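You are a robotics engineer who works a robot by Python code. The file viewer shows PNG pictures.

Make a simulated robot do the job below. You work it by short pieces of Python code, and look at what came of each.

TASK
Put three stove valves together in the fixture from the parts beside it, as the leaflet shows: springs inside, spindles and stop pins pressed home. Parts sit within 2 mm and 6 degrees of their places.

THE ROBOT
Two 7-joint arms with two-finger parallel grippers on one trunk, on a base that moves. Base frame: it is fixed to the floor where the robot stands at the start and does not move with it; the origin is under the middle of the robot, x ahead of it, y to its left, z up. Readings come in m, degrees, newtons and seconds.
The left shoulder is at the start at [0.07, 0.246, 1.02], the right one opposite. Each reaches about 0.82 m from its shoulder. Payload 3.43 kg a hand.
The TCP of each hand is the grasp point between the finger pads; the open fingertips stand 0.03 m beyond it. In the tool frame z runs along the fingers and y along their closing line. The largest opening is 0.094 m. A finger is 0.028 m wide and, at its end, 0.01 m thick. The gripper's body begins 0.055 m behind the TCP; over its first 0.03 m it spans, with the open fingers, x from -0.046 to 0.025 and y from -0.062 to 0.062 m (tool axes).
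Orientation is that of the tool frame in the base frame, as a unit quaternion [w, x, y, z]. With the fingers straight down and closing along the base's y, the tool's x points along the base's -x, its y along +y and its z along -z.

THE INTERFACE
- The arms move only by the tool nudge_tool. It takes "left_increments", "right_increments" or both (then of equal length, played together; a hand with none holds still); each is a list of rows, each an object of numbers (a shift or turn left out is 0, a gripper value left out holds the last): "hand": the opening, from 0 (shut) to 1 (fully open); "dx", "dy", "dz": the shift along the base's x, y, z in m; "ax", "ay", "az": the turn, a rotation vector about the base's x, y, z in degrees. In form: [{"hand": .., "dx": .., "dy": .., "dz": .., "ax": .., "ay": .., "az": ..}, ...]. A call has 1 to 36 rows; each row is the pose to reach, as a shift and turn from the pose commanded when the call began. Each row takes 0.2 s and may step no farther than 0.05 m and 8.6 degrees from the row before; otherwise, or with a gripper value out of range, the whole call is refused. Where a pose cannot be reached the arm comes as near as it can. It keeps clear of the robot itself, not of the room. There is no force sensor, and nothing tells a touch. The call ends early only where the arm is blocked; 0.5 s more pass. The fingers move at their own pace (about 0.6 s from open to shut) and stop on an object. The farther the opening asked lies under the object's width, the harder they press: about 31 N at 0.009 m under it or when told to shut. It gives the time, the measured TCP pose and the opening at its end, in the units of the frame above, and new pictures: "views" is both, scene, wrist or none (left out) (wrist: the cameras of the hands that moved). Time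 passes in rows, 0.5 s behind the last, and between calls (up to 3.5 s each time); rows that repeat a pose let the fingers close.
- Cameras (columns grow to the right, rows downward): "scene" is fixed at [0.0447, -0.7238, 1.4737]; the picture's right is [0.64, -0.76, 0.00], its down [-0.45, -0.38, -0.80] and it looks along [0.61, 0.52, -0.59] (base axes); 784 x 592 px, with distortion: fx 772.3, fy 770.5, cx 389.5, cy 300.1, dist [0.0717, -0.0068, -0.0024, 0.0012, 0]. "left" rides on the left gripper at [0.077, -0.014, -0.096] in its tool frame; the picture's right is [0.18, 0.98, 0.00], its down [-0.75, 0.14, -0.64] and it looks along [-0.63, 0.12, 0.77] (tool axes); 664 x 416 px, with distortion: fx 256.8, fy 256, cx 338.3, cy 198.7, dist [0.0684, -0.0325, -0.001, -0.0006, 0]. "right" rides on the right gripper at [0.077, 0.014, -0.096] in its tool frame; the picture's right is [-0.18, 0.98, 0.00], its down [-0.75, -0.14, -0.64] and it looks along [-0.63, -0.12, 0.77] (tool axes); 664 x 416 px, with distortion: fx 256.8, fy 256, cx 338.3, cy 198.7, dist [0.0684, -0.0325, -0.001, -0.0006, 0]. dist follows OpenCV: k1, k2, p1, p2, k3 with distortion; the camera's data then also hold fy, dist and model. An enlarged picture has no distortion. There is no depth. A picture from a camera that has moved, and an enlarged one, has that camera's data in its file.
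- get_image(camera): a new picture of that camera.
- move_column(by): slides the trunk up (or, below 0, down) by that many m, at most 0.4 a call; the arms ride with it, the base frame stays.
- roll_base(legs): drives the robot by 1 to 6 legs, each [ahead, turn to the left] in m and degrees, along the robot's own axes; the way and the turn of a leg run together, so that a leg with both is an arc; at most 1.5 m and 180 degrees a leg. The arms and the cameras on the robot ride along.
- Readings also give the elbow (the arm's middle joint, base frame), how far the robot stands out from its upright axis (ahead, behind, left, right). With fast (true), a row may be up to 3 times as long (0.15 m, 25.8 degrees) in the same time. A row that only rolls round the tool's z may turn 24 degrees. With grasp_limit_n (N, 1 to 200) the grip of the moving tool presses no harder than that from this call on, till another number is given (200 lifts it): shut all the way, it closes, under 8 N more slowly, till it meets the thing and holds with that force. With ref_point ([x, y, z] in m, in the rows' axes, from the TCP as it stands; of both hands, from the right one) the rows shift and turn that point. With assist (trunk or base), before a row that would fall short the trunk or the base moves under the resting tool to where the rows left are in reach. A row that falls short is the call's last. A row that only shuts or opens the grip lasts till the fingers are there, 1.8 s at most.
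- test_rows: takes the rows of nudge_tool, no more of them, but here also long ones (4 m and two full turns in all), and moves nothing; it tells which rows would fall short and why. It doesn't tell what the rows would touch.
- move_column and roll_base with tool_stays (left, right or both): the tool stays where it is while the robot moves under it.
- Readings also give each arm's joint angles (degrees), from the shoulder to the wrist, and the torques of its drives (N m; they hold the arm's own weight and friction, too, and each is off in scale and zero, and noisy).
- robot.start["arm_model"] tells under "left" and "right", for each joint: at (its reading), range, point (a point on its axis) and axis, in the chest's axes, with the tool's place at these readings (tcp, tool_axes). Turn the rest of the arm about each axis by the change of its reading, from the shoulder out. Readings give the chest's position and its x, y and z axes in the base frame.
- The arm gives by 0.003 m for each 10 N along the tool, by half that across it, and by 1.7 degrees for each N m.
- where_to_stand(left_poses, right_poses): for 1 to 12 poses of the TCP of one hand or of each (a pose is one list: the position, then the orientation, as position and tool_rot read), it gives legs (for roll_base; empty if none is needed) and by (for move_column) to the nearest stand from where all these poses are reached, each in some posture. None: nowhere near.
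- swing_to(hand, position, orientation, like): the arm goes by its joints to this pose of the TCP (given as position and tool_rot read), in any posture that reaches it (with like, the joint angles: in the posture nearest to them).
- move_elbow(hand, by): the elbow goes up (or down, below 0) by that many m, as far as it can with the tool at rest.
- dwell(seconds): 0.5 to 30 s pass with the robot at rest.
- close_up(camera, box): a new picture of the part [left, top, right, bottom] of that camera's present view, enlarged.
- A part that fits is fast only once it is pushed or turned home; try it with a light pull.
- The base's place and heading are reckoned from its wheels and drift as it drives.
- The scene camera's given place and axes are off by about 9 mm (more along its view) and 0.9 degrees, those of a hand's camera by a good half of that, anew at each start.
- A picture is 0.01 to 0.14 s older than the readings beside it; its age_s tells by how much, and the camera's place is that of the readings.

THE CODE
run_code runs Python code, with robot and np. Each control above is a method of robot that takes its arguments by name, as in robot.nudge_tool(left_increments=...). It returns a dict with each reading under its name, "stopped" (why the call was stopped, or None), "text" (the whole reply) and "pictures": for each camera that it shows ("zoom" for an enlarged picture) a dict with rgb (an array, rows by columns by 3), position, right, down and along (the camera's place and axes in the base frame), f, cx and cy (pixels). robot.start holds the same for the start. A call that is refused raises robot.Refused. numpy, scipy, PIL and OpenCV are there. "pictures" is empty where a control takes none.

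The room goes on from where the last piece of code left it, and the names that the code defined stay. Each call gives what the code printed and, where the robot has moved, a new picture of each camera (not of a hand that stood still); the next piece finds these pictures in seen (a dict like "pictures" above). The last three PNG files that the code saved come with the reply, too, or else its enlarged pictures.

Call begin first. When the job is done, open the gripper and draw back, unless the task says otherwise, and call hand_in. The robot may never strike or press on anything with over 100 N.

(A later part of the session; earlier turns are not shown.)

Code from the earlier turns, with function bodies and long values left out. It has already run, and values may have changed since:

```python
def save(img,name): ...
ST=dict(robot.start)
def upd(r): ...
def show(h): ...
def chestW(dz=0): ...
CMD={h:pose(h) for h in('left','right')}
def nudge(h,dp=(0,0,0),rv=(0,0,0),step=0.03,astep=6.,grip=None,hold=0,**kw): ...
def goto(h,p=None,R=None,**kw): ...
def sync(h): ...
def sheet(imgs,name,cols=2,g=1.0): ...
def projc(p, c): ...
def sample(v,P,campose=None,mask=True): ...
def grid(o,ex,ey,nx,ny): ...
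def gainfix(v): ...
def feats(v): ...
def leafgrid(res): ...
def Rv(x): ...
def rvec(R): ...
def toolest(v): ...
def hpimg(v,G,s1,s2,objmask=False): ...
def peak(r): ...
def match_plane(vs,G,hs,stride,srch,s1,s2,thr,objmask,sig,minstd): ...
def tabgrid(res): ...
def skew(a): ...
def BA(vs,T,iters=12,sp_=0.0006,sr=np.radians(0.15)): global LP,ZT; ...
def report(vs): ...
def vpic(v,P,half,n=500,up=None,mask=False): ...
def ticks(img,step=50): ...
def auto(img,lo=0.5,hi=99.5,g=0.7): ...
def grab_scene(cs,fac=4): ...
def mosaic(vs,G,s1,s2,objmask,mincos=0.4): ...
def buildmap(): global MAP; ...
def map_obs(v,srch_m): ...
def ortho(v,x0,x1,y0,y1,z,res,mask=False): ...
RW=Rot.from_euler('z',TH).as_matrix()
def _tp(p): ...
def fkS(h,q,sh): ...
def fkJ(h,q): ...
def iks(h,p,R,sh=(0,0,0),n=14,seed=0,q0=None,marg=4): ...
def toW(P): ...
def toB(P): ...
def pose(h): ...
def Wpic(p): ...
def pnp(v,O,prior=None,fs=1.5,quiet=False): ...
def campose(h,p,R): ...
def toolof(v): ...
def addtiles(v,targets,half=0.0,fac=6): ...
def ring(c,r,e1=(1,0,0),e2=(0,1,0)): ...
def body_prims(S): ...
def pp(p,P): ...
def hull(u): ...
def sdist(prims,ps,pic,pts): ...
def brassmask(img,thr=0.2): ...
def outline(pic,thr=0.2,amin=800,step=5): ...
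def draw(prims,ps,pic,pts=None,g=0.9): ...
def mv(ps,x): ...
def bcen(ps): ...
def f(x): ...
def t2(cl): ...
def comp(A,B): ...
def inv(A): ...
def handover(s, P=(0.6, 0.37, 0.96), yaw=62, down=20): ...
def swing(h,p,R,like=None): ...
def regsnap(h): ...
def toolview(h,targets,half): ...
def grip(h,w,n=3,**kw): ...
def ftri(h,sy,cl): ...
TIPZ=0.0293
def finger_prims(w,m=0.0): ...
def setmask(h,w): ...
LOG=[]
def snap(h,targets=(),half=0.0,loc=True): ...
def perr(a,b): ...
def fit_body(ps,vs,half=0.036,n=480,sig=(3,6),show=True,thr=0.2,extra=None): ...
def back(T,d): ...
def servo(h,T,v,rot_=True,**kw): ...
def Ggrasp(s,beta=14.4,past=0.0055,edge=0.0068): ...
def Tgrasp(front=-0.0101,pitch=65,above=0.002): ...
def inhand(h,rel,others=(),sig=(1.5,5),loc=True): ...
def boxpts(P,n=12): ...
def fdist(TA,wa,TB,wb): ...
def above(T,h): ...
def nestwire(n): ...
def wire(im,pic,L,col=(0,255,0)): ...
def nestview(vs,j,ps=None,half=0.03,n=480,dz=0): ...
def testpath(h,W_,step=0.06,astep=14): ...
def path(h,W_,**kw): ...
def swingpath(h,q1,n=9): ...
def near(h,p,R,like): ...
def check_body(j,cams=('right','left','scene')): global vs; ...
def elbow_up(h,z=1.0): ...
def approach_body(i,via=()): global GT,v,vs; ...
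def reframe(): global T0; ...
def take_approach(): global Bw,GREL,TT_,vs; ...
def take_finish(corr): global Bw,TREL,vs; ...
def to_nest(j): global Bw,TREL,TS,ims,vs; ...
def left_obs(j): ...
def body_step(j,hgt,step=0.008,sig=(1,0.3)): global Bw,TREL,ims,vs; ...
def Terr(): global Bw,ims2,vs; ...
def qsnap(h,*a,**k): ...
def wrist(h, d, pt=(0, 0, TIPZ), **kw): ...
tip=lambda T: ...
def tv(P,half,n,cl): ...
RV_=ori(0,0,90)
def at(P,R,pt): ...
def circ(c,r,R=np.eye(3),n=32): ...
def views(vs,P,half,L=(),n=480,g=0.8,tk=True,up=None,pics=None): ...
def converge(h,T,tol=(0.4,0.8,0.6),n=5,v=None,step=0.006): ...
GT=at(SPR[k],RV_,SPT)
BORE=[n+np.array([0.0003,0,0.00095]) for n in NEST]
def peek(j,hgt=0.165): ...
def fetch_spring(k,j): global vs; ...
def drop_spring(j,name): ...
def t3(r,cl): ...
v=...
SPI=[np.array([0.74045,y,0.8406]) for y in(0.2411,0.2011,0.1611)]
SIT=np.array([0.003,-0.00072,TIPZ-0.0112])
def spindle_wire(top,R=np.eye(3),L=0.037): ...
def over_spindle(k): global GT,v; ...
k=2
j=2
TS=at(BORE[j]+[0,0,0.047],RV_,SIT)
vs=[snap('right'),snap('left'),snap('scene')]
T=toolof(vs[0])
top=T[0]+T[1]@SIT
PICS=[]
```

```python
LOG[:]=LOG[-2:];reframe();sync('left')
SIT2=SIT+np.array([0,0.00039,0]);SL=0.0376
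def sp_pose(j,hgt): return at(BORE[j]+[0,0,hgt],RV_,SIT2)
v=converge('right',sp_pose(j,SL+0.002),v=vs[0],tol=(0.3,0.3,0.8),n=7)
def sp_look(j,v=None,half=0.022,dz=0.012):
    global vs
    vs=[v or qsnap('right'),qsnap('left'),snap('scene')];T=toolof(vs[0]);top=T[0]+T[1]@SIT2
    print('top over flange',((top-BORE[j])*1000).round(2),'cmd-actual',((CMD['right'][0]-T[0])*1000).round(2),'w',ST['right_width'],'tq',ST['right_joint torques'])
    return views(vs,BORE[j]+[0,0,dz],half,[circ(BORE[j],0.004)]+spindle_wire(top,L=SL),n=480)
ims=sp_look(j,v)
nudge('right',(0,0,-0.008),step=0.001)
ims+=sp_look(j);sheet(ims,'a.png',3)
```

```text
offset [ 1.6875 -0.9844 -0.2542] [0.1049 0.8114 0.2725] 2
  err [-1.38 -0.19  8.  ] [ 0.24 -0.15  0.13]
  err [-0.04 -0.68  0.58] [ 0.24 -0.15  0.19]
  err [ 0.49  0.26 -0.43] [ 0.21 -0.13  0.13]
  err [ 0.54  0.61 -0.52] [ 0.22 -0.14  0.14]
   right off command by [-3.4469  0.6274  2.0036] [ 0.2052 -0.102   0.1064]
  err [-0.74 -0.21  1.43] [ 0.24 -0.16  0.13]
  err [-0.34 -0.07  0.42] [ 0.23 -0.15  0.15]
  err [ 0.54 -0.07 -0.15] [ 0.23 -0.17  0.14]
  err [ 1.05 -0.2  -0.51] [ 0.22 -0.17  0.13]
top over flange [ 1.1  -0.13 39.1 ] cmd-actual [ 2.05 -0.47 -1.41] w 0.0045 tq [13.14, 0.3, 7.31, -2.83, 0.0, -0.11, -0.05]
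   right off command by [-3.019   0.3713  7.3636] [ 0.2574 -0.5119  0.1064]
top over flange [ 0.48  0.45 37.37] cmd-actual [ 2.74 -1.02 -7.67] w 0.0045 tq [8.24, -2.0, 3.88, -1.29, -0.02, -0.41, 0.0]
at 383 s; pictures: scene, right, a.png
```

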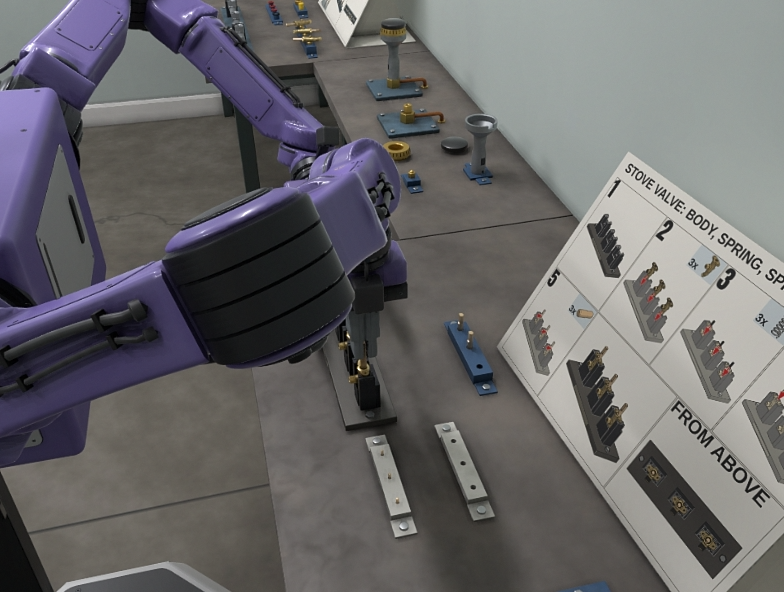

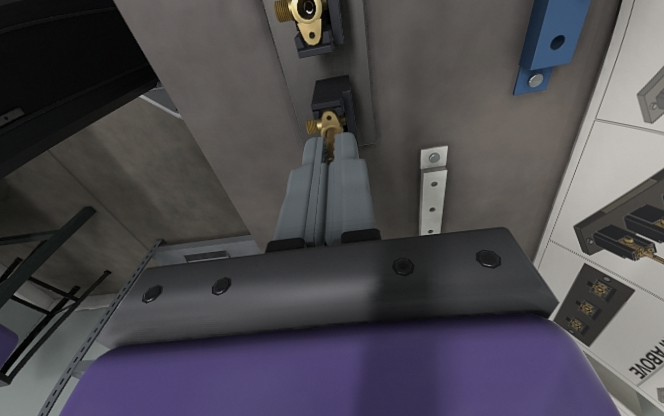

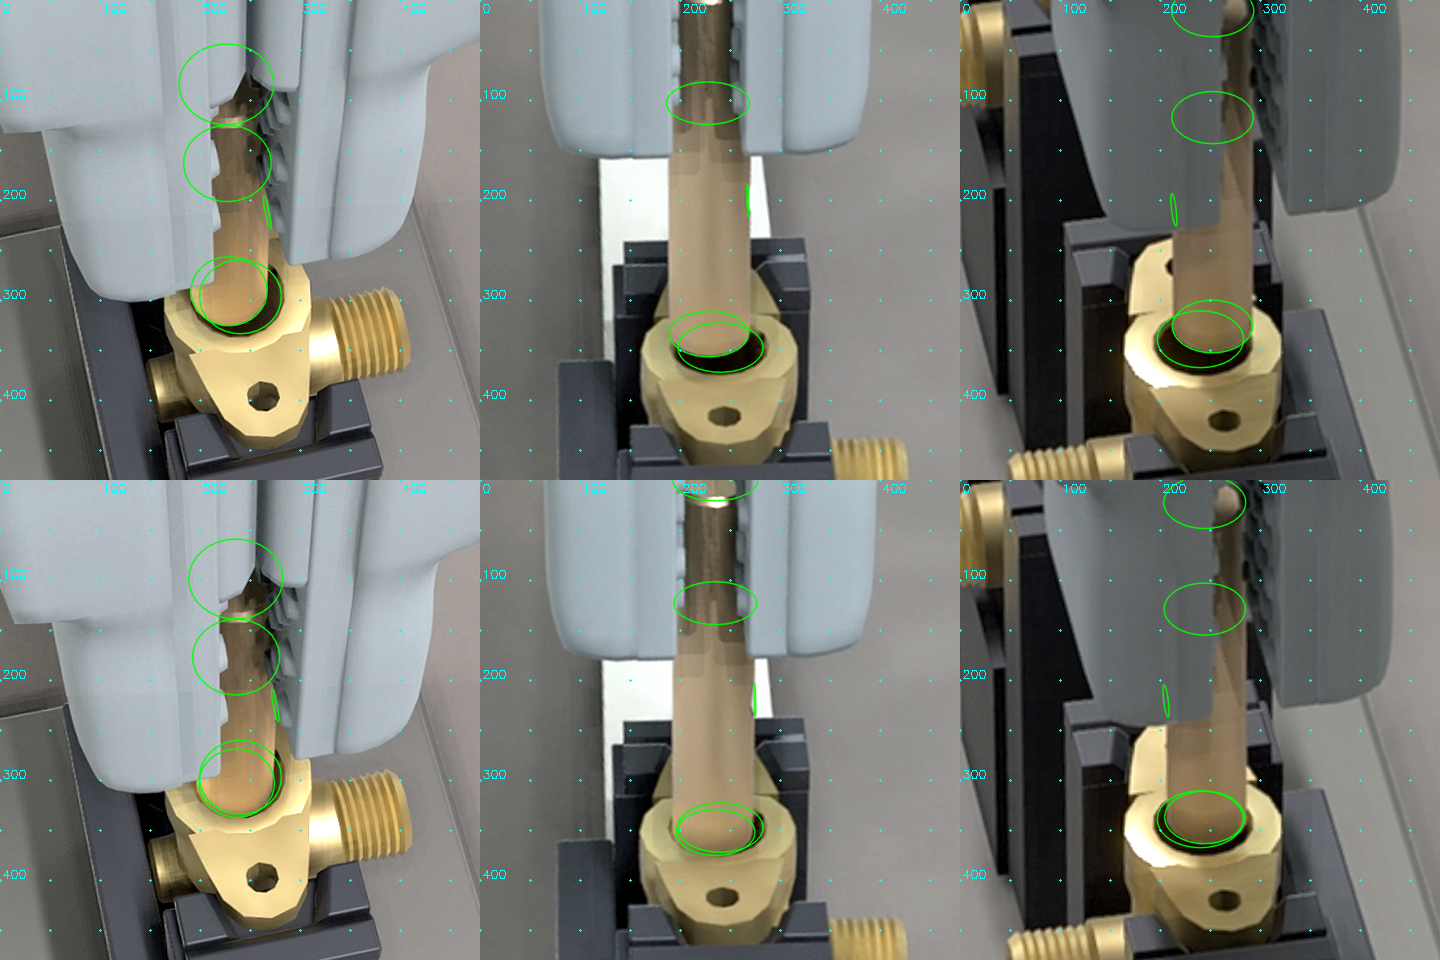

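```python
nudge('right',(0,0,0.014),step=0.003,hold=8)
CMD['right']=(toolof(qsnap('right'))[0],CMD['right'][1])
def ms():
    T=toolof(qsnap('right'));return T
last=ms();c0=CMD['right'][0]-last[0];RB=np.array(ST['chest axes'])@RW
for m in [(0,0,0)]+[(0.3,0,0)]*7+[(0,0.3,0)]*7+[(0,0,0)]:
    nudge('right',np.array(m)/1000);T1=ms();upd(robot.dwell(seconds=2));T=ms()
    print(m,'at once',((T1[0]-last[0])*1000).round(2),'settled',((T[0]-last[0])*1000).round(2),'err',((T[0]+c0-CMD['right'][0])*1000).round(2),np.degrees(rvec(T[1]@last[1].T)).round(2),ST['trunk travel left (down, up)']);last=T
save(np.zeros((8,8,3),np.uint8),'a.png')
```

```text
(0, 0, 0) at once [-0.   -0.05 -0.  ] settled [-0.04 -0.03 -0.03] err [-0.04 -0.03 -0.03] [ 0.   -0.01  0.01] [-0.661, 0.179]
(0.3, 0, 0) at once [0.01 0.01 0.01] settled [ 0.01 -0.   -0.05] err [-0.33 -0.03 -0.09] [-0. -0. -0.] [-0.661, 0.179]
(0.3, 0, 0) at once [-0.01  0.02  0.16] settled [0.   0.03 0.06] err [-0.63 -0.   -0.02] [ 0.    0.01 -0.  ] [-0.661, 0.179]
(0.3, 0, 0) at once [ 0.76 -0.75  0.78] settled [ 0.94 -1.12  0.9 ] err [ 0.01 -1.13  0.88] [-0.01  0.02 -0.01] [-0.661, 0.179]
(0.3, 0, 0) at once [-0.02 -0.02 -0.04] settled [-0.03  0.03  0.01] err [-0.31 -1.1   0.89] [-0.  0.  0.] [-0.661, 0.179]
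(0.3, 0, 0) at once [ 0.35  0.79 -0.16] settled [ 0.33  1.   -0.2 ] err [-0.28 -0.1   0.69] [ 0.   -0.01  0.01] [-0.661, 0.179]
(0.3, 0, 0) at once [-0.01  0.01  0.06] settled [ 0.04 -0.03 -0.02] err [-0.54 -0.12  0.68] [-0.  0. -0.] [-0.661, 0.179]
(0.3, 0, 0) at once [0.   0.05 0.06] settled [-0.13 -0.84 -0.12] err [-0.97 -0.96  0.56] [-0.01  0.01 -0.  ] [-0.661, 0.179]
(0, 0.3, 0) at once [-0.02 -0.02  0.01] settled [-0.   -0.02  0.  ] err [-0.97 -1.28  0.56] [ 0.   -0.01  0.  ] [-0.661, 0.179]
(0, 0.3, 0) at once [ 0.36  0.79 -0.2 ] settled [ 0.45  1.05 -0.22] err [-0.52 -0.53  0.33] [-0.01  0.   -0.01] [-0.661, 0.179]
(0, 0.3, 0) at once [-0.07  0.04  0.01] settled [-0.    0.04  0.06] err [-0.52 -0.79  0.39] [ 0.    0.01 -0.01] [-0.661, 0.179]
(0, 0.3, 0) at once [ 0.   -0.   -0.03] settled [-0.04 -0.02 -0.07] err [-0.56 -1.12  0.32] [-0.   -0.02  0.01] [-0.661, 0.179]
(0, 0.3, 0) at once [-0.52  0.97 -0.15] settled [-0.63  1.21 -0.19] err [-1.19 -0.21  0.13] [ 0.01 -0.    0.01] [-0.661, 0.179]
(0, 0.3, 0) at once [ 0.01  0.03 -0.03] settled [ 0.01  0.05 -0.01] err [-1.19 -0.45  0.12] [-0.01 -0.   -0.01] [-0.661, 0.179]
(0, 0.3, 0) at once [ 0.04 -0.01 -0.01] settled [ 0.02 -0.06  0.02] err [-1.17 -0.81  0.14] [0.01 0.   0.01] [-0.661, 0.179]
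(0, 0, 0) at once [-0.05  0.05 -0.07] settled [ 0.05  0.06 -0.04] err [-1.12 -0.75  0.1 ] [-0.01  0.   -0.01] [-0.661, 0.179]
at 424 s; pictures: scene, right, a.png
```

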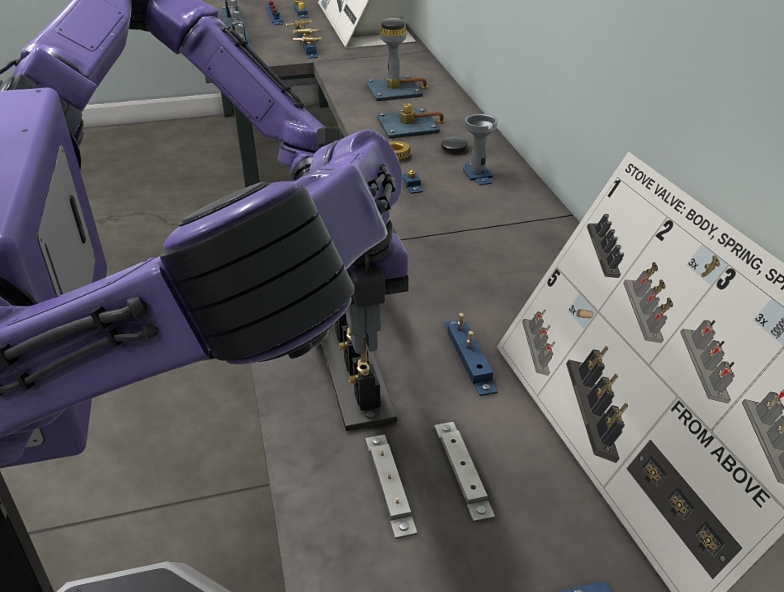

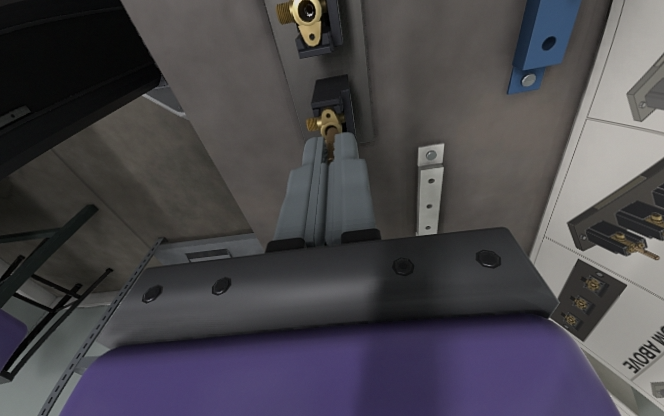

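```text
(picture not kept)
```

```python
def col(d):
    r=upd(robot.move_column(by=float(d)))
    for h in CMD: CMD[h]=(CMD[h][0]+[0,0,d],CMD[h][1])
    return r
last=ms()
for d in(0.002,0.0003,0.0003,0.0003,-0.001,-0.001,-0.001,0.003,-0.003):
    try: col(d)
    except robot.Refused as e: print(d,e);continue
    upd(robot.dwell(seconds=1));T=ms();print(d*1000,((T[0]-last[0])*1000).round(2),np.degrees(rvec(T[1]@last[1].T)).round(2),ST['right_joint angles']);last=T
print(perr(last,sp_pose(j,SL)));save(np.zeros((8,8,3),np.uint8),'a.png')
```

```text
2.0 [0.02 0.07 1.85] [-0.   -0.01  0.01] [122.5, 24.7, 63.6, 109.9, 90.8, 83.6, -41.1]
0.3 [-0.    0.04  0.05] [0.   0.01 0.  ] [122.5, 24.7, 63.6, 109.9, 90.8, 83.6, -41.1]
0.3 [ 0.48 -0.48  0.96] [-0.01  0.02 -0.02] [122.7, 24.5, 63.0, 110.0, 91.2, 82.9, -41.0]
0.3 [-0.07 -0.08 -0.01] [ 0.01 -0.01  0.01] [122.7, 24.5, 63.0, 110.0, 91.2, 82.9, -41.0]
-1.0 [ 0.07  0.15 -1.08] [0.   0.   0.01] [122.6, 24.5, 62.9, 110.0, 91.1, 82.7, -40.9]
-1.0 [ 0.21  0.09 -1.16] [-0.01  0.01 -0.01] [122.5, 24.4, 62.8, 110.0, 91.1, 82.6, -40.8]
-1.0 [ 0.02 -0.03 -0.03] [-0. -0. -0.] [122.5, 24.4, 62.8, 110.0, 91.1, 82.6, -40.8]
3.0 [-0.81  0.35  2.27] [ 0.02 -0.03  0.02] [122.7, 24.5, 63.0, 110.0, 91.2, 82.9, -40.9]
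-3.0 [ 0.02 -0.48 -2.87] [-0.01  0.01 -0.01] [122.4, 24.5, 62.8, 110.1, 91.0, 82.5, -40.7]
(array([1.71, 1.71, 7.5 ]), array([ 0.22, -0.14,  0.12]))
at 439 s; pictures: scene, a.png
```

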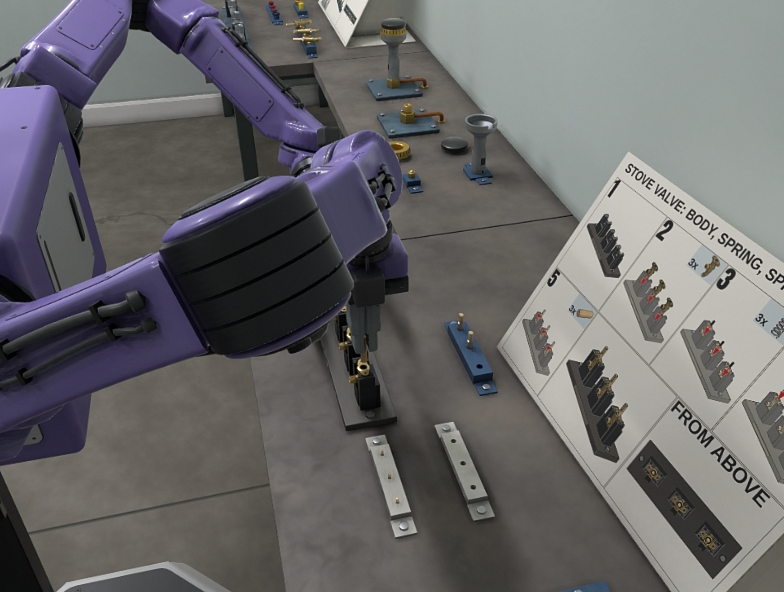

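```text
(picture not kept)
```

```python
def cmdto(h,p,step=0.002,hold=5,R=None):
    return goto(h,p,R,step=step,hold=hold)
def mean_off(h,pts):
    o=[]
    for p in pts:
        cmdto(h,np.array(p)-(np.mean(o,0) if o else CUR[0]));T=toolof(qsnap(h));o.append(T[0]-CMD[h][0])
    o=np.array(o);print('off',(o.mean(0)*1000).round(2),'sd',(o.std(0)*1000).round(2));return o.mean(0)
def spindle_enter(j):
    global OFF,CUR
    T=ms();CUR=[T[0]-CMD['right'][0]]
    e=perr(T,sp_pose(j,SL))[1]
    if np.abs(e).max()>0.45: nudge('right',(0,0,0),-e)
    OFF=mean_off('right',[sp_pose(j,SL+z/1000)[0] for z in(6,4.5,3,5,3.7,2.2)])
    rs=np.random.RandomState(j);lat=np.zeros(3)
    for it in range(10):
        cmdto('right',sp_pose(j,SL-0.0016)[0]-OFF+lat,step=0.0007);T=ms();e=perr(T,sp_pose(j,SL))[0];print(it,'bottom vs bore mouth',e)
        if e[2]<-1.0: return True
        lat[:2]=np.clip(lat[:2]-0.7*e[:2]/1000,-0.0009,0.0009);lat[2]=-0.0004*(it%2)
    return False
ok=spindle_enter(j);print(ok)
sheet(sp_look(j),'a.png',3)
```

```text
off [-0.73 -1.43  0.06] sd [0.24 0.26 0.34]
0 bottom vs bore mouth [ 0.06 -0.03 -1.44]
True
top over flange [ 0.06  0.03 36.1 ] cmd-actual [ 0.71  1.47 -0.15] w 0.0045 tq [13.19, 0.38, 7.32, -2.98, -0.01, -0.1, -0.04]
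at 449 s; pictures: scene, right, a.png
```

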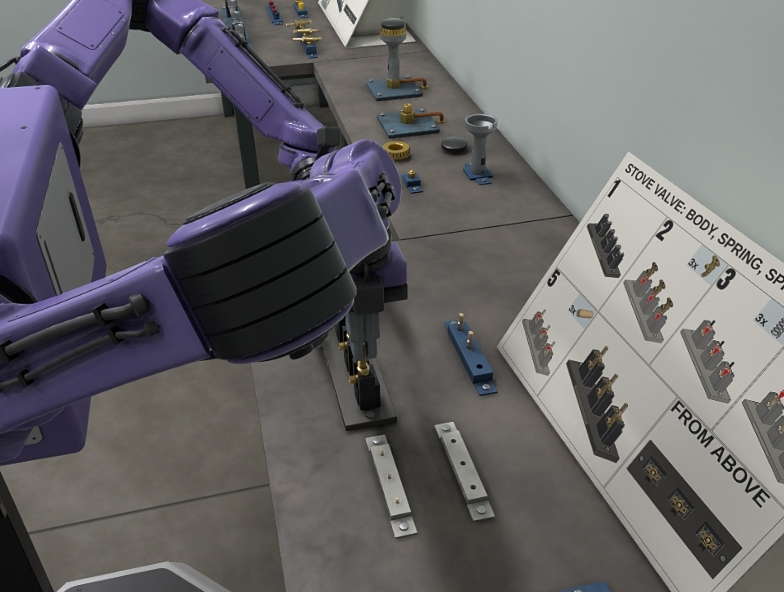

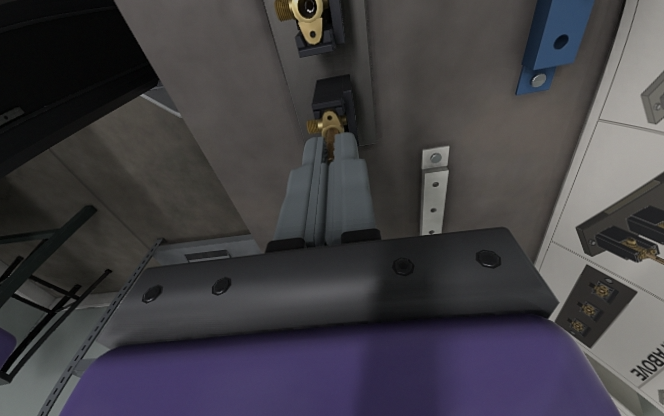

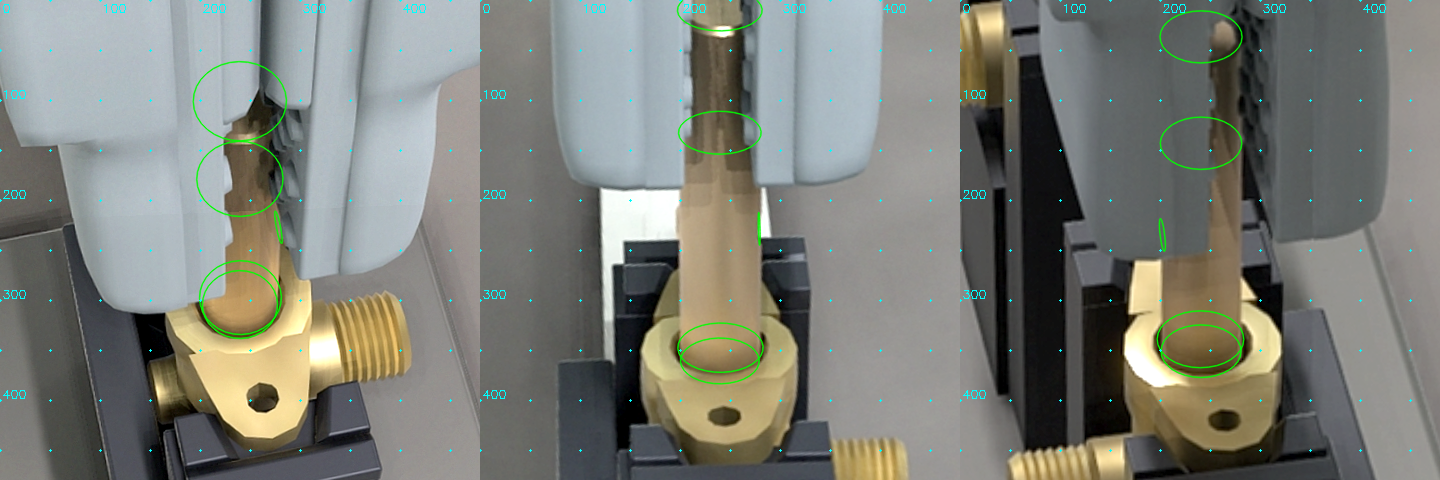

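```python
def jforce(h,tq0):
    c,C=chestW();_,_,_,J=fkJ(h,ST[h+'_joint angles']);dt=np.array(ST[h+'_joint torques'])-tq0
    return C@np.linalg.lstsq(J[:3,:4].T,dt[:4],rcond=None)[0]
def push_log(j,hs,maxlag=7):
    for hgt in hs:
        cmdto('right',sp_pose(j,hgt/1000)[0]-OFF,step=0.001,hold=4);T=ms();e=perr(T,sp_pose(j,0))
        print('cmd',hgt,'top',e[0],'lag',round(e[0][2]-hgt,2),'rot',e[1],'F',jforce('right',TQ0).round(1),'w',ST['right_width'])
        if e[0][2]-hgt>maxlag: break
TQ0=np.array(ST['right_joint torques'])
push_log(j,[34,32,30,28,26,24,22,20,18])
sheet(sp_look(j),'a.png',3)
```

```text
cmd 34 top [ 0.2   0.14 33.9 ] lag -0.1 rot [ 0.22 -0.16  0.13] F [ 0.4  0.  -0.3] w 0.0045
cmd 32 top [ 0.45  0.24 31.69] lag -0.31 rot [ 0.22 -0.14  0.13] F [ 0.3  0.3 -0.1] w 0.0045
cmd 30 top [-0.07  0.64 29.69] lag -0.31 rot [ 0.21 -0.13  0.12] F [-0.4  0.1  0.1] w 0.0045
cmd 28 top [-0.19 -0.29 27.6 ] lag -0.4 rot [ 0.22 -0.13  0.12] F [-0.8 -0.   0.6] w 0.0045
cmd 26 top [ 0.23  0.46 25.9 ] lag -0.1 rot [ 0.19 -0.14  0.12] F [ 0.6  1.4 -1.3] w 0.0045
cmd 24 top [ 0.03 -0.39 24.03] lag 0.03 rot [ 0.25 -0.15  0.13] F [-0. -0. -1.] w 0.0045
cmd 22 top [ 0.02  0.19 24.33] lag 2.33 rot [ 0.12 -0.18  0.1 ] F [ 0.   2.3 -5.8] w 0.0045
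   right off command by [-0.9772 -1.4707  4.5089] [ 0.2057 -0.3581  0.2089]
cmd 20 top [-0.07  0.2  24.26] lag 4.26 rot [ 0.18 -0.3   0.1 ] F [-0.8  1.  -9.1] w 0.0045
   right off command by [-1.0375 -1.391   6.3089] [ 0.3083 -0.4091  0.2089]
cmd 18 top [-0.13  0.23 24.07] lag 6.07 rot [ 0.29 -0.41  0.09] F [ -0.9   1.5 -15.1] w 0.0045
top over flange [ 0.03  0.34 24.14] cmd-actual [ 0.82  1.19 -6.19] w 0.0045 tq [7.8, -1.73, 3.15, -0.66, 0.14, -0.38, -0.04]
at 463 s; pictures: scene, right, a.png
```

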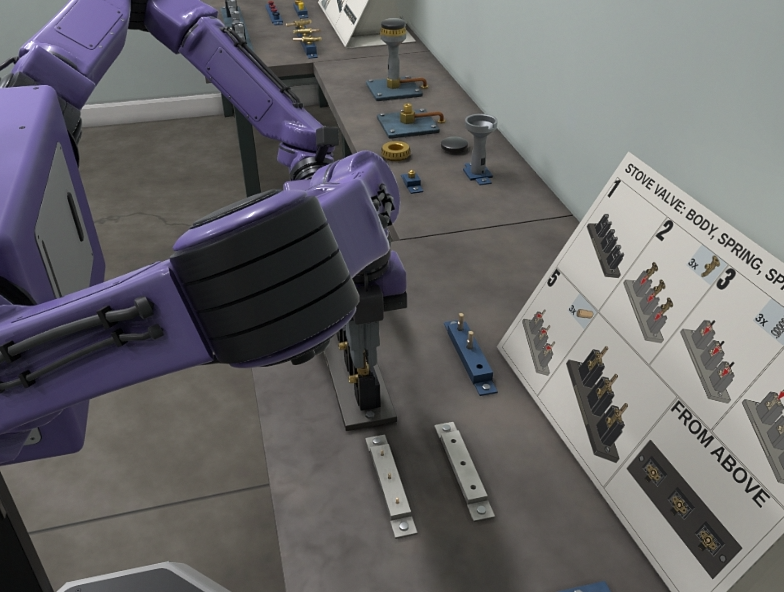

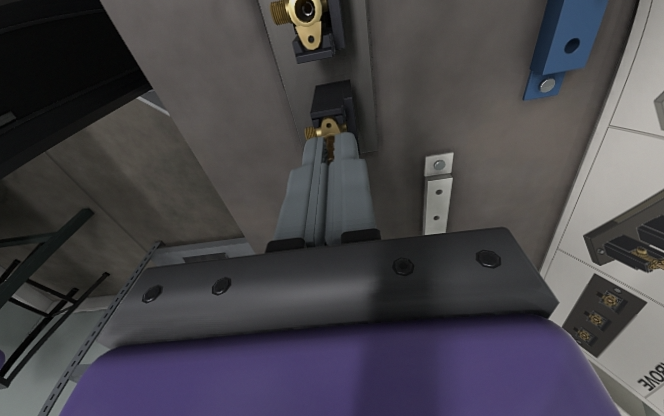

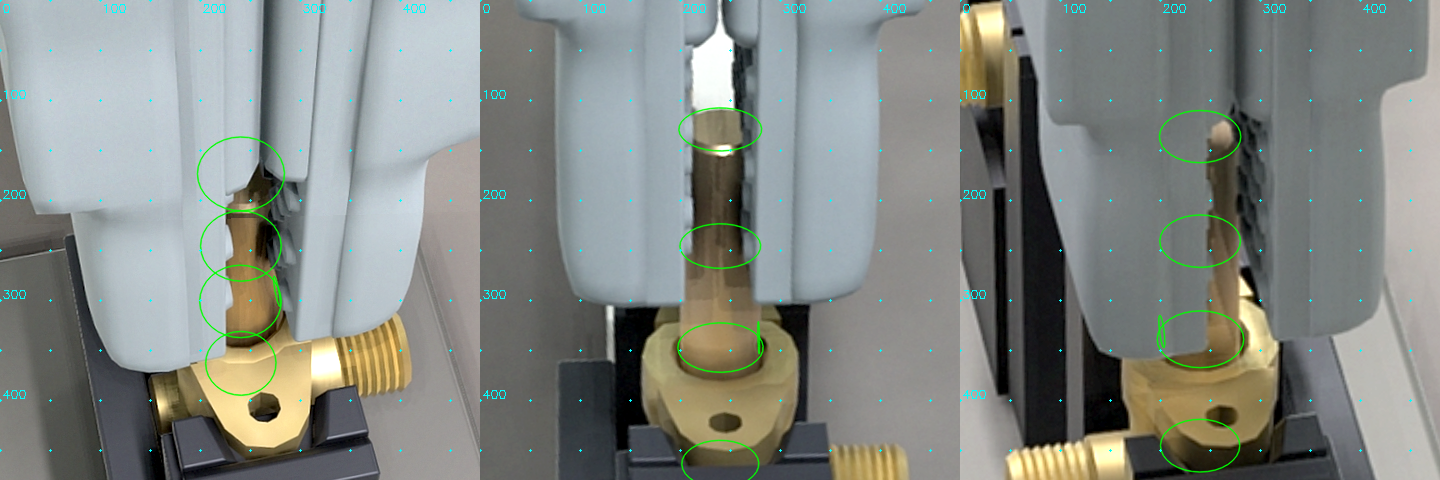

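```python
push_log(j,[16,14],maxlag=11)
ims=sp_look(j)
push_log(j,[20,24,25.2,26.5],maxlag=11)
ims+=sp_look(j);sheet(ims,'a.png',3)
```

```text
right off command by [-0.5204 -0.7486  7.5089] [ 0.3083 -0.4091  0.2089]
cmd 16 top [-0.13  0.36 23.09] lag 7.09 rot [ 0.32 -0.41  0.09] F [ -0.7   2.2 -16.3] w 0.0045
   right off command by [-0.6605 -0.7293  9.4089] [ 0.2574 -0.5119  0.1064]
cmd 14 top [-0.23  0.42 22.95] lag 8.95 rot [ 0.3  -0.49  0.07] F [ -0.9   3.4 -20.1] w 0.0045
top over flange [-0.05  0.53 23.  ] cmd-actual [ 0.93  1.   -9.05] w 0.0045 tq [6.07, -2.69, 2.18, -0.02, 0.2, -0.53, -0.06]
cmd 20 top [-0.01  0.43 23.12] lag 3.12 rot [ 0.29 -0.23  0.11] F [-0.8  1.3 -7. ] w 0.0045
cmd 24 top [ 0.19  0.68 24.17] lag 0.17 rot [ 0.17 -0.14  0.14] F [ 0.4  1.5 -1.1] w 0.0045
cmd 25.2 top [ 0.39  0.78 26.02] lag 0.82 rot [ 0.2  -0.15  0.12] F [-0.2 -0.   0.2] w 0.0045
cmd 26.5 top [ 0.61  0.94 26.84] lag 0.34 rot [ 0.19 -0.1   0.1 ] F [ 0.  -0.   0.5] w 0.0045
top over flange [ 0.6   0.99 26.79] cmd-actual [ 0.17  0.51 -0.34] w 0.0045 tq [13.45, 0.34, 7.38, -3.05, -0.05, -0.12, -0.05]
at 472 s; pictures: scene, a.png
```

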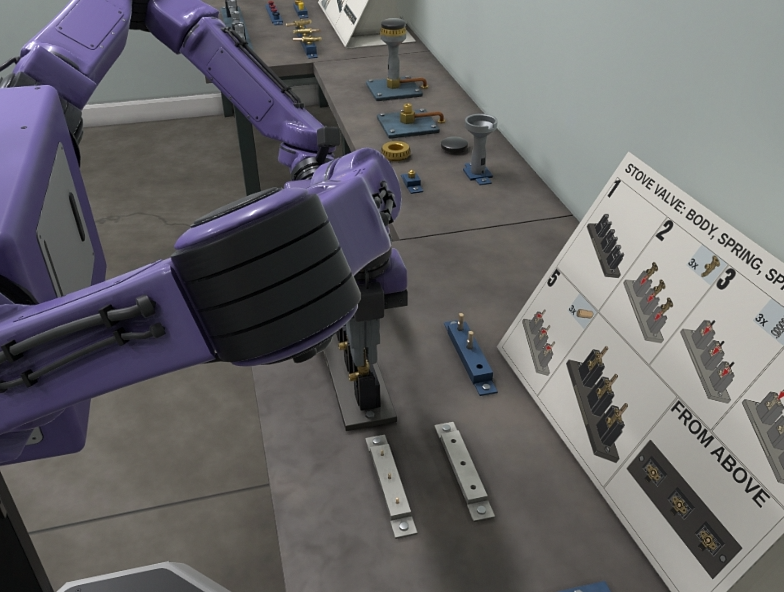

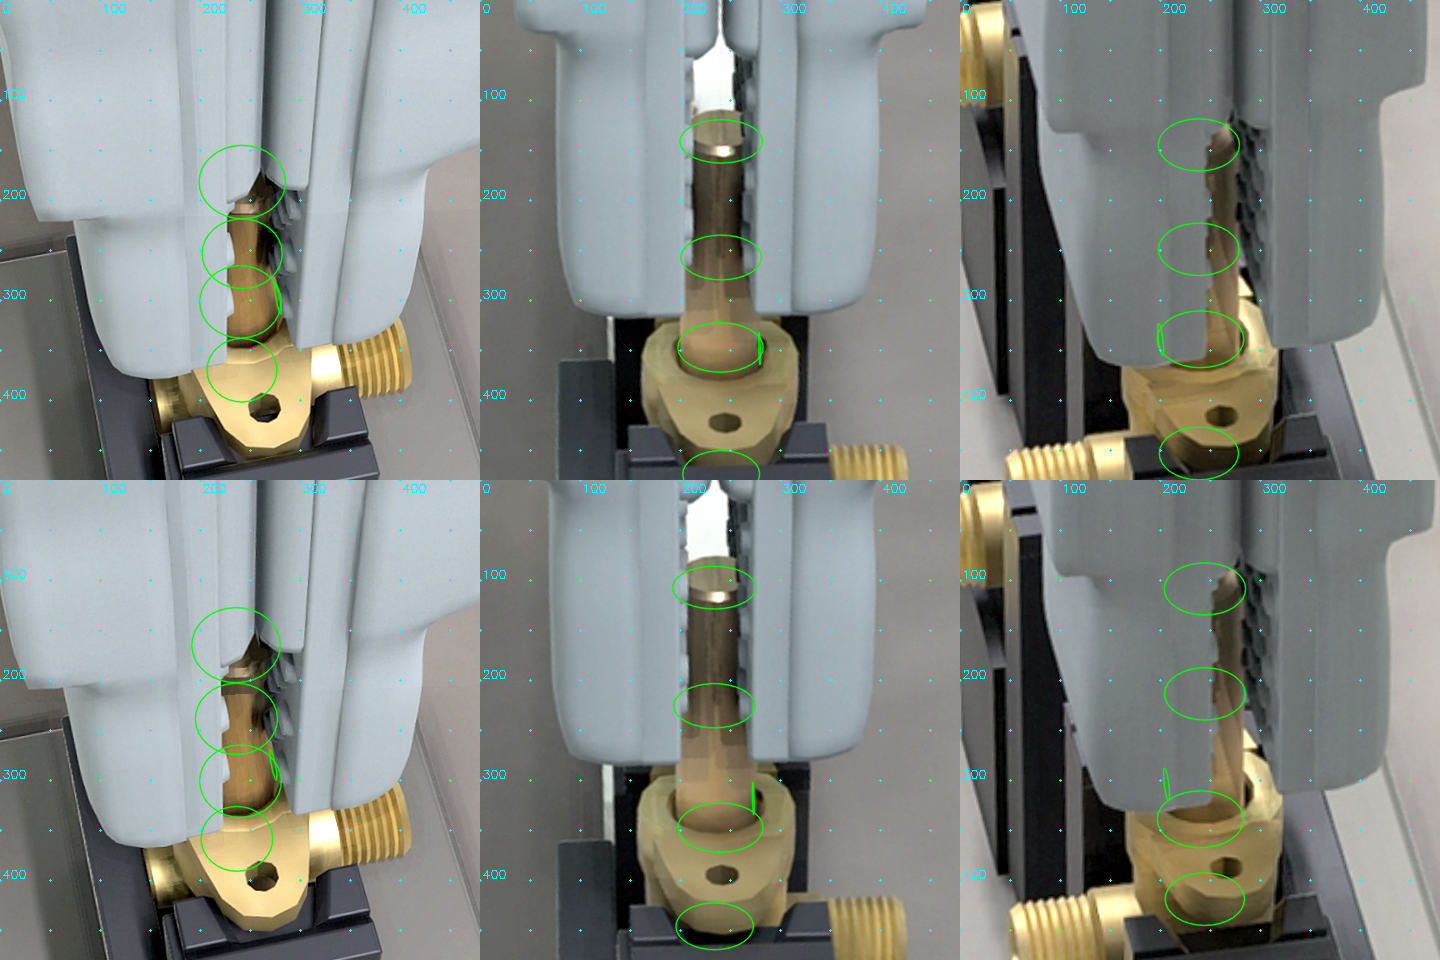

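```python
OFF=OFF+np.array([0.0002,0.0003,0.0002])
push_log(j,[24.5,22.3])
print(grip('right',0.014,n=4));nudge('right',(0,0,0.025),step=0.006)
def valve_check(j,name='a.png',cams=('right','left','scene'),hgt=0.0243):
    global vs,PICS
    vs=[qsnap(h) for h in cams];PICS=[]
    ims=views(vs,BORE[j]+[0,0,0.008],0.022,[circ(BORE[j],0.0046),circ(BORE[j]+[0,0.0108,0],0.0015),circ(BORE[j]+[0,-0.0108,0],0.0015)]+spindle_wire(BORE[j]+[0,0,hgt],L=0.0125),n=600,pics=PICS);sheet(ims,name,3)
valve_check(j)
```

```text
cmd 24.5 top [ 0.32 -0.06 24.27] lag -0.23 rot [ 0.2  -0.09  0.12] F [ 0.1 -0.1  0.6] w 0.0045
cmd 22.3 top [-0.23  0.26 23.64] lag 1.34 rot [ 0.26 -0.24  0.11] F [-1.4  0.8 -2.7] w 0.0045
0.0136
at 478 s; pictures: scene, right, a.png
```

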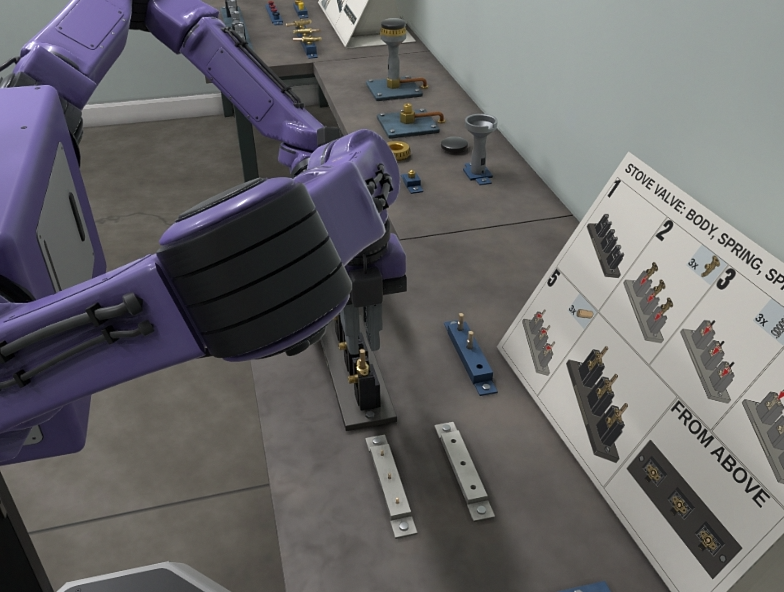

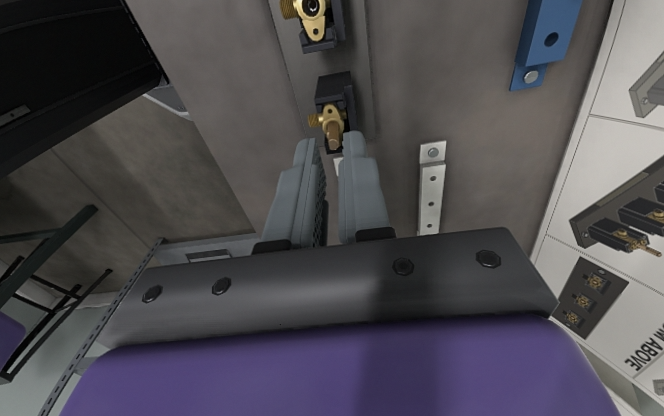

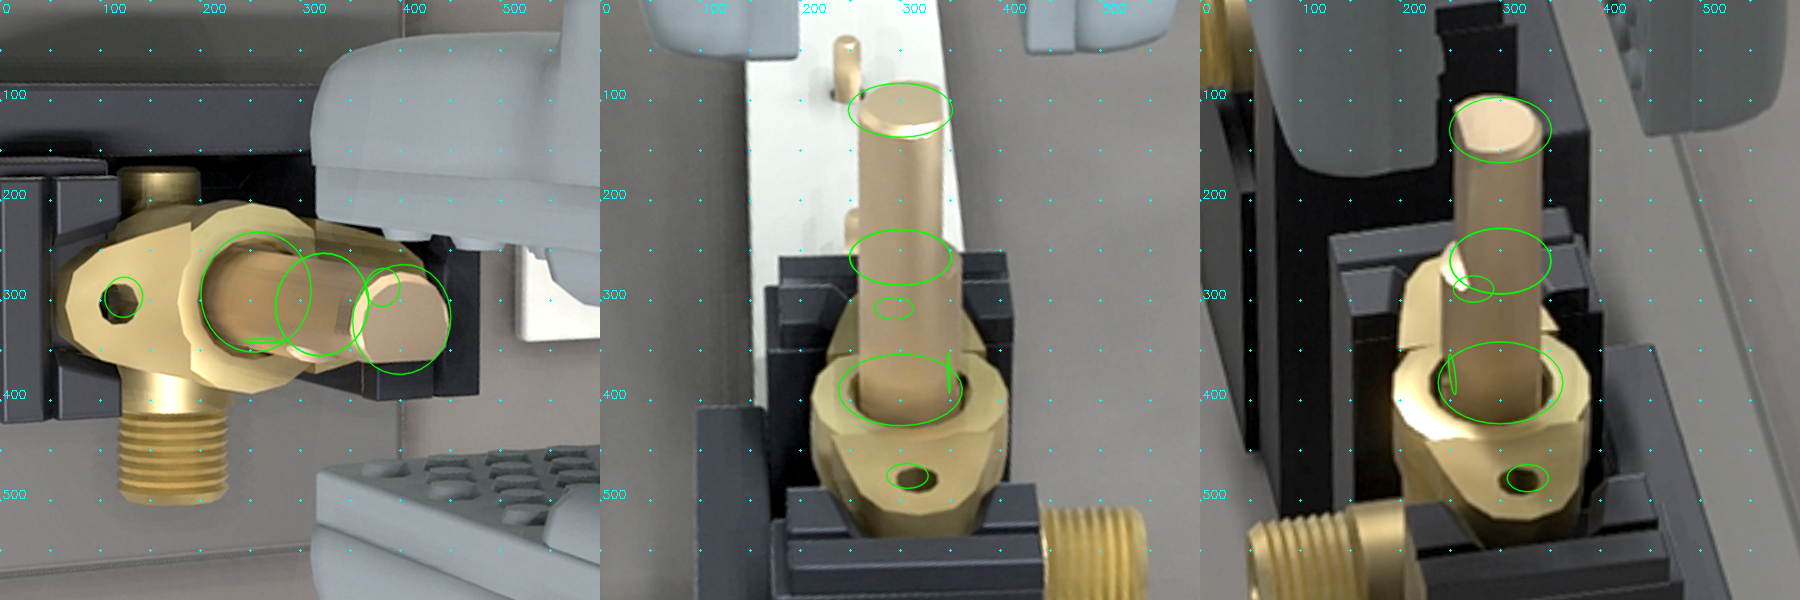

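```python
def converge(h,T,tol=(0.4,0.8,0.6),n=6,v=None,step=0.006):
    offs=[]
    for it in range(n+1):
        if v is None or it>0: v=qsnap(h)
        A=toolof(v);e=perr(A,T);print('  err',*e)
        if (np.abs(e[0])<np.array(tol)).all(): return v
        if it==n: raise RuntimeError('not converged')
        if np.abs(e[0]).max()>3: offs=[]
        offs.append(A[0]-CMD[h][0]);p=T[0]-np.mean(offs,0)
        if np.linalg.norm(p-CMD[h][0])<0.0006: nudge(h,(0,0,0.0015));p=p+np.random.randn(3)*0.00015
        nudge(h,p-CMD[h][0],-e[1] if np.abs(e[1]).max()>0.5 else (0,0,0),step=step,hold=5)
        if np.abs(e[0]).max()>3: offs=[]
def fetch_spindle(k,j):
    global vs,PICS
    nudge('right',(0,0,0.03),step=0.015)
    ims=over_spindle(k)
    print(grip('right',0,n=6,grasp_limit_n=200))
    nudge('right',(0,0,0.022),step=0.003);nudge('right',(0,0,0.085),step=0.02);print(ST['right_width']);assert ST['right_width']>0.004
    TS=sp_pose(j,0.047);left_obs(j)
    assert path('right',[above(TS,0.03),TS],step=0.02)
    vs=[snap('right'),snap('left'),snap('scene')];T=toolof(vs[0]);print(perr(T,TS));top=T[0]+T[1]@SIT2
    PICS=[];sheet(views(vs,BORE[j]+[0,0,0.022],0.03,[circ(BORE[j],0.004)]+spindle_wire(top,L=SL),n=660,pics=PICS),'a.png',3)
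left_obs(1)
j=1;fetch_spindle(1,1)
```

```text
left p [0.5836 0.3798 0.9271] x [-0.001 -0.307  0.952] y [-1.     0.001 -0.001] z [-0.001 -0.952 -0.307] w 0.0943 q [145.6, 65.5, 8.6, 117.2, 26.5, -59.7, 76.8]
elbow [ 0.5164 -0.039   1.1459]
  err [-0.4   0.08 16.86] [ 0.24 -0.23  0.07]
  err [ 0.06 -0.79  0.75] [ 0.32 -0.2   0.12]
  err [ 0.15 -0.57  0.58] [ 0.33 -0.2   0.12]
0.0044
0.0044
left p [0.5837 0.3799 0.9272] x [-0.003 -0.306  0.952] y [-1.     0.003 -0.002] z [-0.002 -0.952 -0.306] w 0.0943 q [145.6, 65.5, 8.6, 117.2, 26.5, -59.7, 76.8]
  pnp right shift [-0.45  0.78 -0.4 ] [ 0.02  0.04 -0.01] [(26, 0.015), (59, 0.351)]
  pnp left shift [0.15 1.48 0.92] [ 0.02 -0.    0.02] [(15, 0.018), (173, 0.244)]
(array([-0.56, -1.48,  0.75]), array([ 0.22, -0.16,  0.07]))
at 495 s; pictures: scene, right, left, a.png
```

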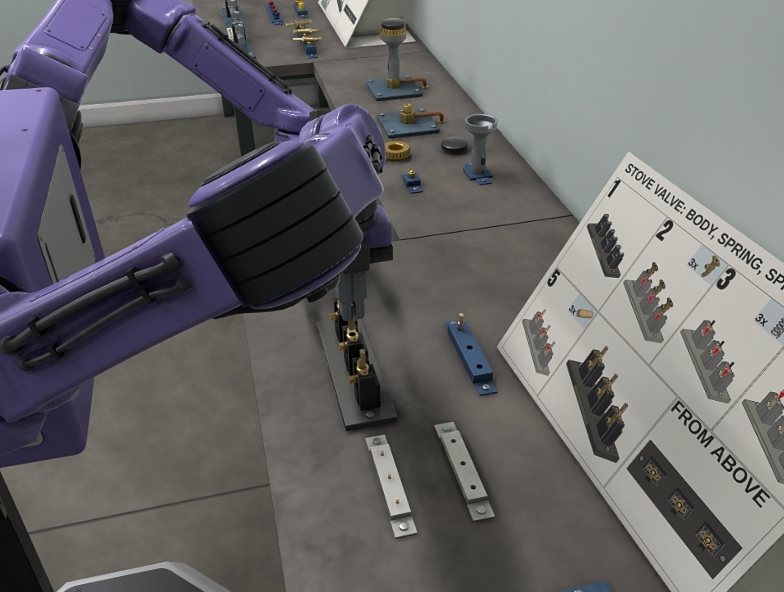

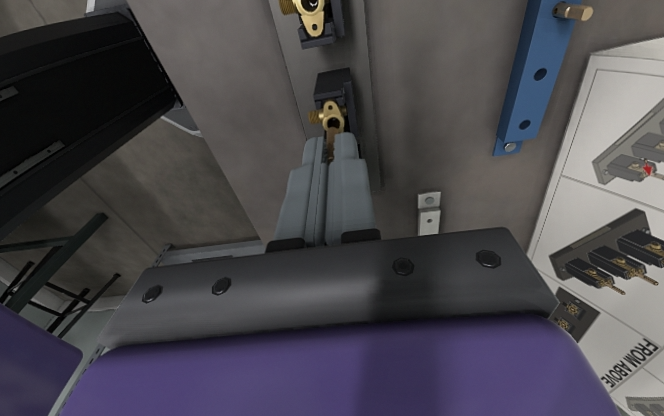

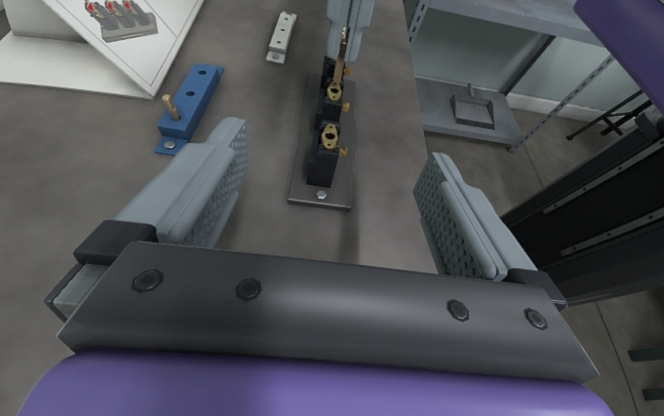

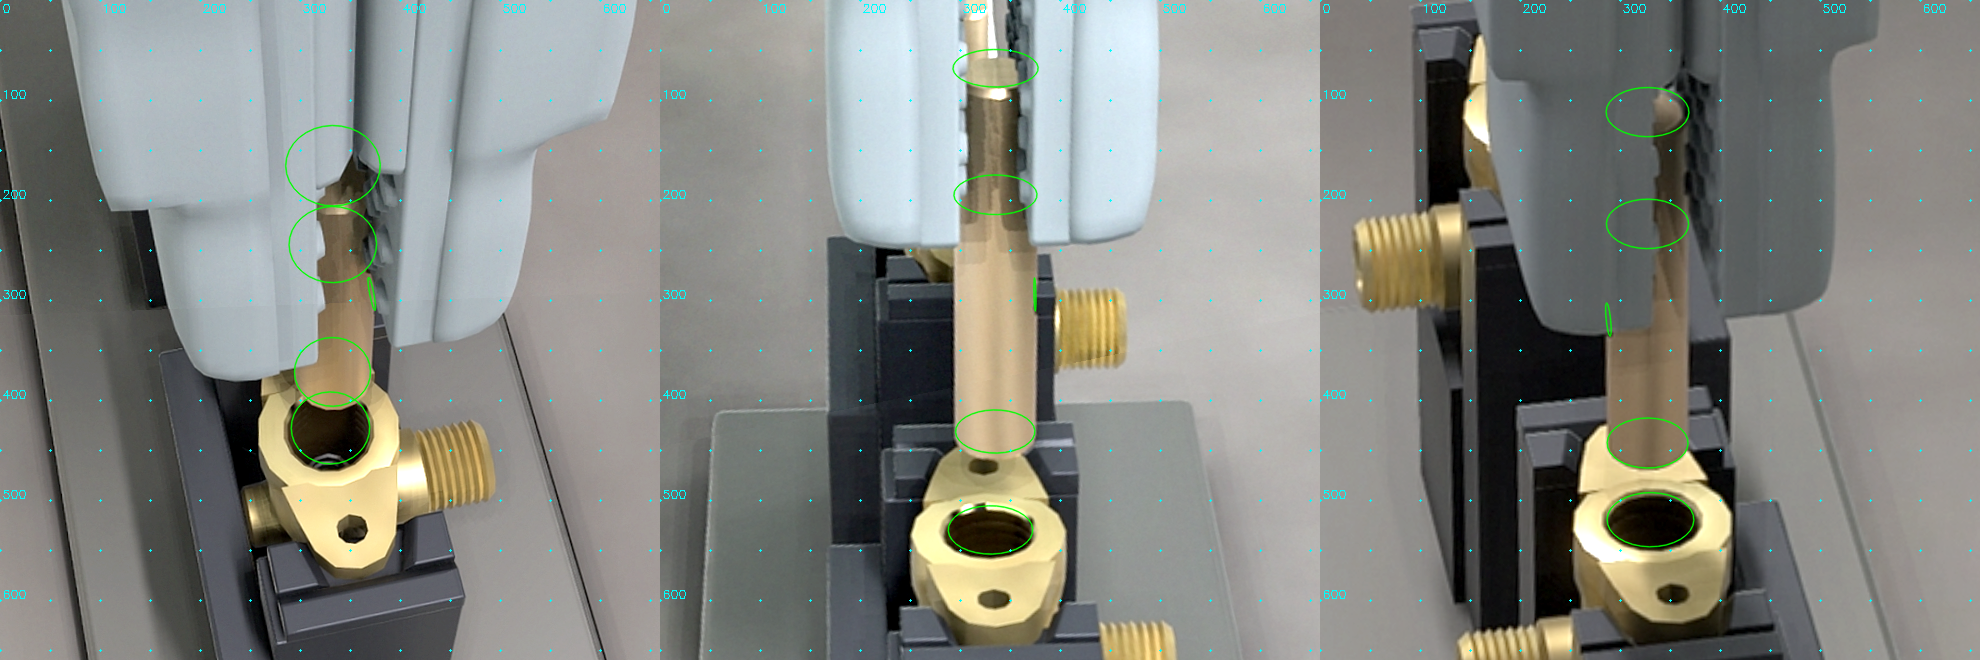

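```python
SIT2=SIT+np.array([0.0003,0.00039,0.00045])
def press_spindle(j):
    global TQ0
    ok=spindle_enter(j);print('entered',ok);assert ok
    TQ0=np.array(ST['right_joint torques'])
    push_log(j,[32,28,25.5,23,20.5,18.5],maxlag=6.5)
    ims=sp_look(j)
    push_log(j,[23.5,25.8],maxlag=11)
    ims+=sp_look(j);sheet(ims,'a.png',3)
press_spindle(1)
```

```text
off [-0.5  -1.23  0.13] sd [0.33 0.36 0.32]
0 bottom vs bore mouth [-0.16  0.12 -1.43]
entered True
cmd 32 top [ 0.13  0.56 31.49] lag -0.51 rot [ 0.24 -0.21  0.09] F [-0.7 -0.2  0.6] w 0.0044
cmd 28 top [-0.46  0.9  27.47] lag -0.53 rot [ 0.26 -0.25  0.11] F [-0.6 -1.3  0.3] w 0.0044
cmd 25.5 top [-0.23  0.22 24.95] lag -0.55 rot [ 0.25 -0.24  0.09] F [-0.6  1.1 -0.7] w 0.0044
cmd 23 top [-0.28  0.56 23.51] lag 0.51 rot [ 0.25 -0.28  0.1 ] F [-1.5 -1.2 -1. ] w 0.0044
cmd 20.5 top [-0.38  0.58 23.88] lag 3.38 rot [ 0.26 -0.35  0.07] F [-0.9  1.1 -7.8] w 0.0044
   right off command by [-0.7319 -1.4065  5.5295] [ 0.2057 -0.3581 -0.0473]
cmd 18.5 top [-0.45  0.52 23.84] lag 5.34 rot [ 0.3  -0.44  0.06] F [ -1.4   1.4 -11.2] w 0.0044
top over flange [-0.29  0.62 23.84] cmd-actual [ 0.93  0.7  -5.46] w 0.0044 tq [9.58, -0.39, 4.39, -1.3, 0.11, -0.33, -0.04]
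cmd 23.5 top [-0.39  0.54 24.5 ] lag 1.0 rot [ 0.26 -0.29  0.08] F [-0.9  0.4 -3. ] w 0.0044
cmd 25.8 top [-0.21  0.68 25.4 ] lag -0.4 rot [ 0.2  -0.23  0.09] F [-1.1 -0.1  0.7] w 0.0044
top over flange [-0.11  0.73 25.35] cmd-actual [0.69 0.56 0.33] w 0.0044 tq [13.72, 1.59, 7.65, -3.07, -0.01, -0.16, -0.07]
at 519 s; pictures: scene, right, a.png
```

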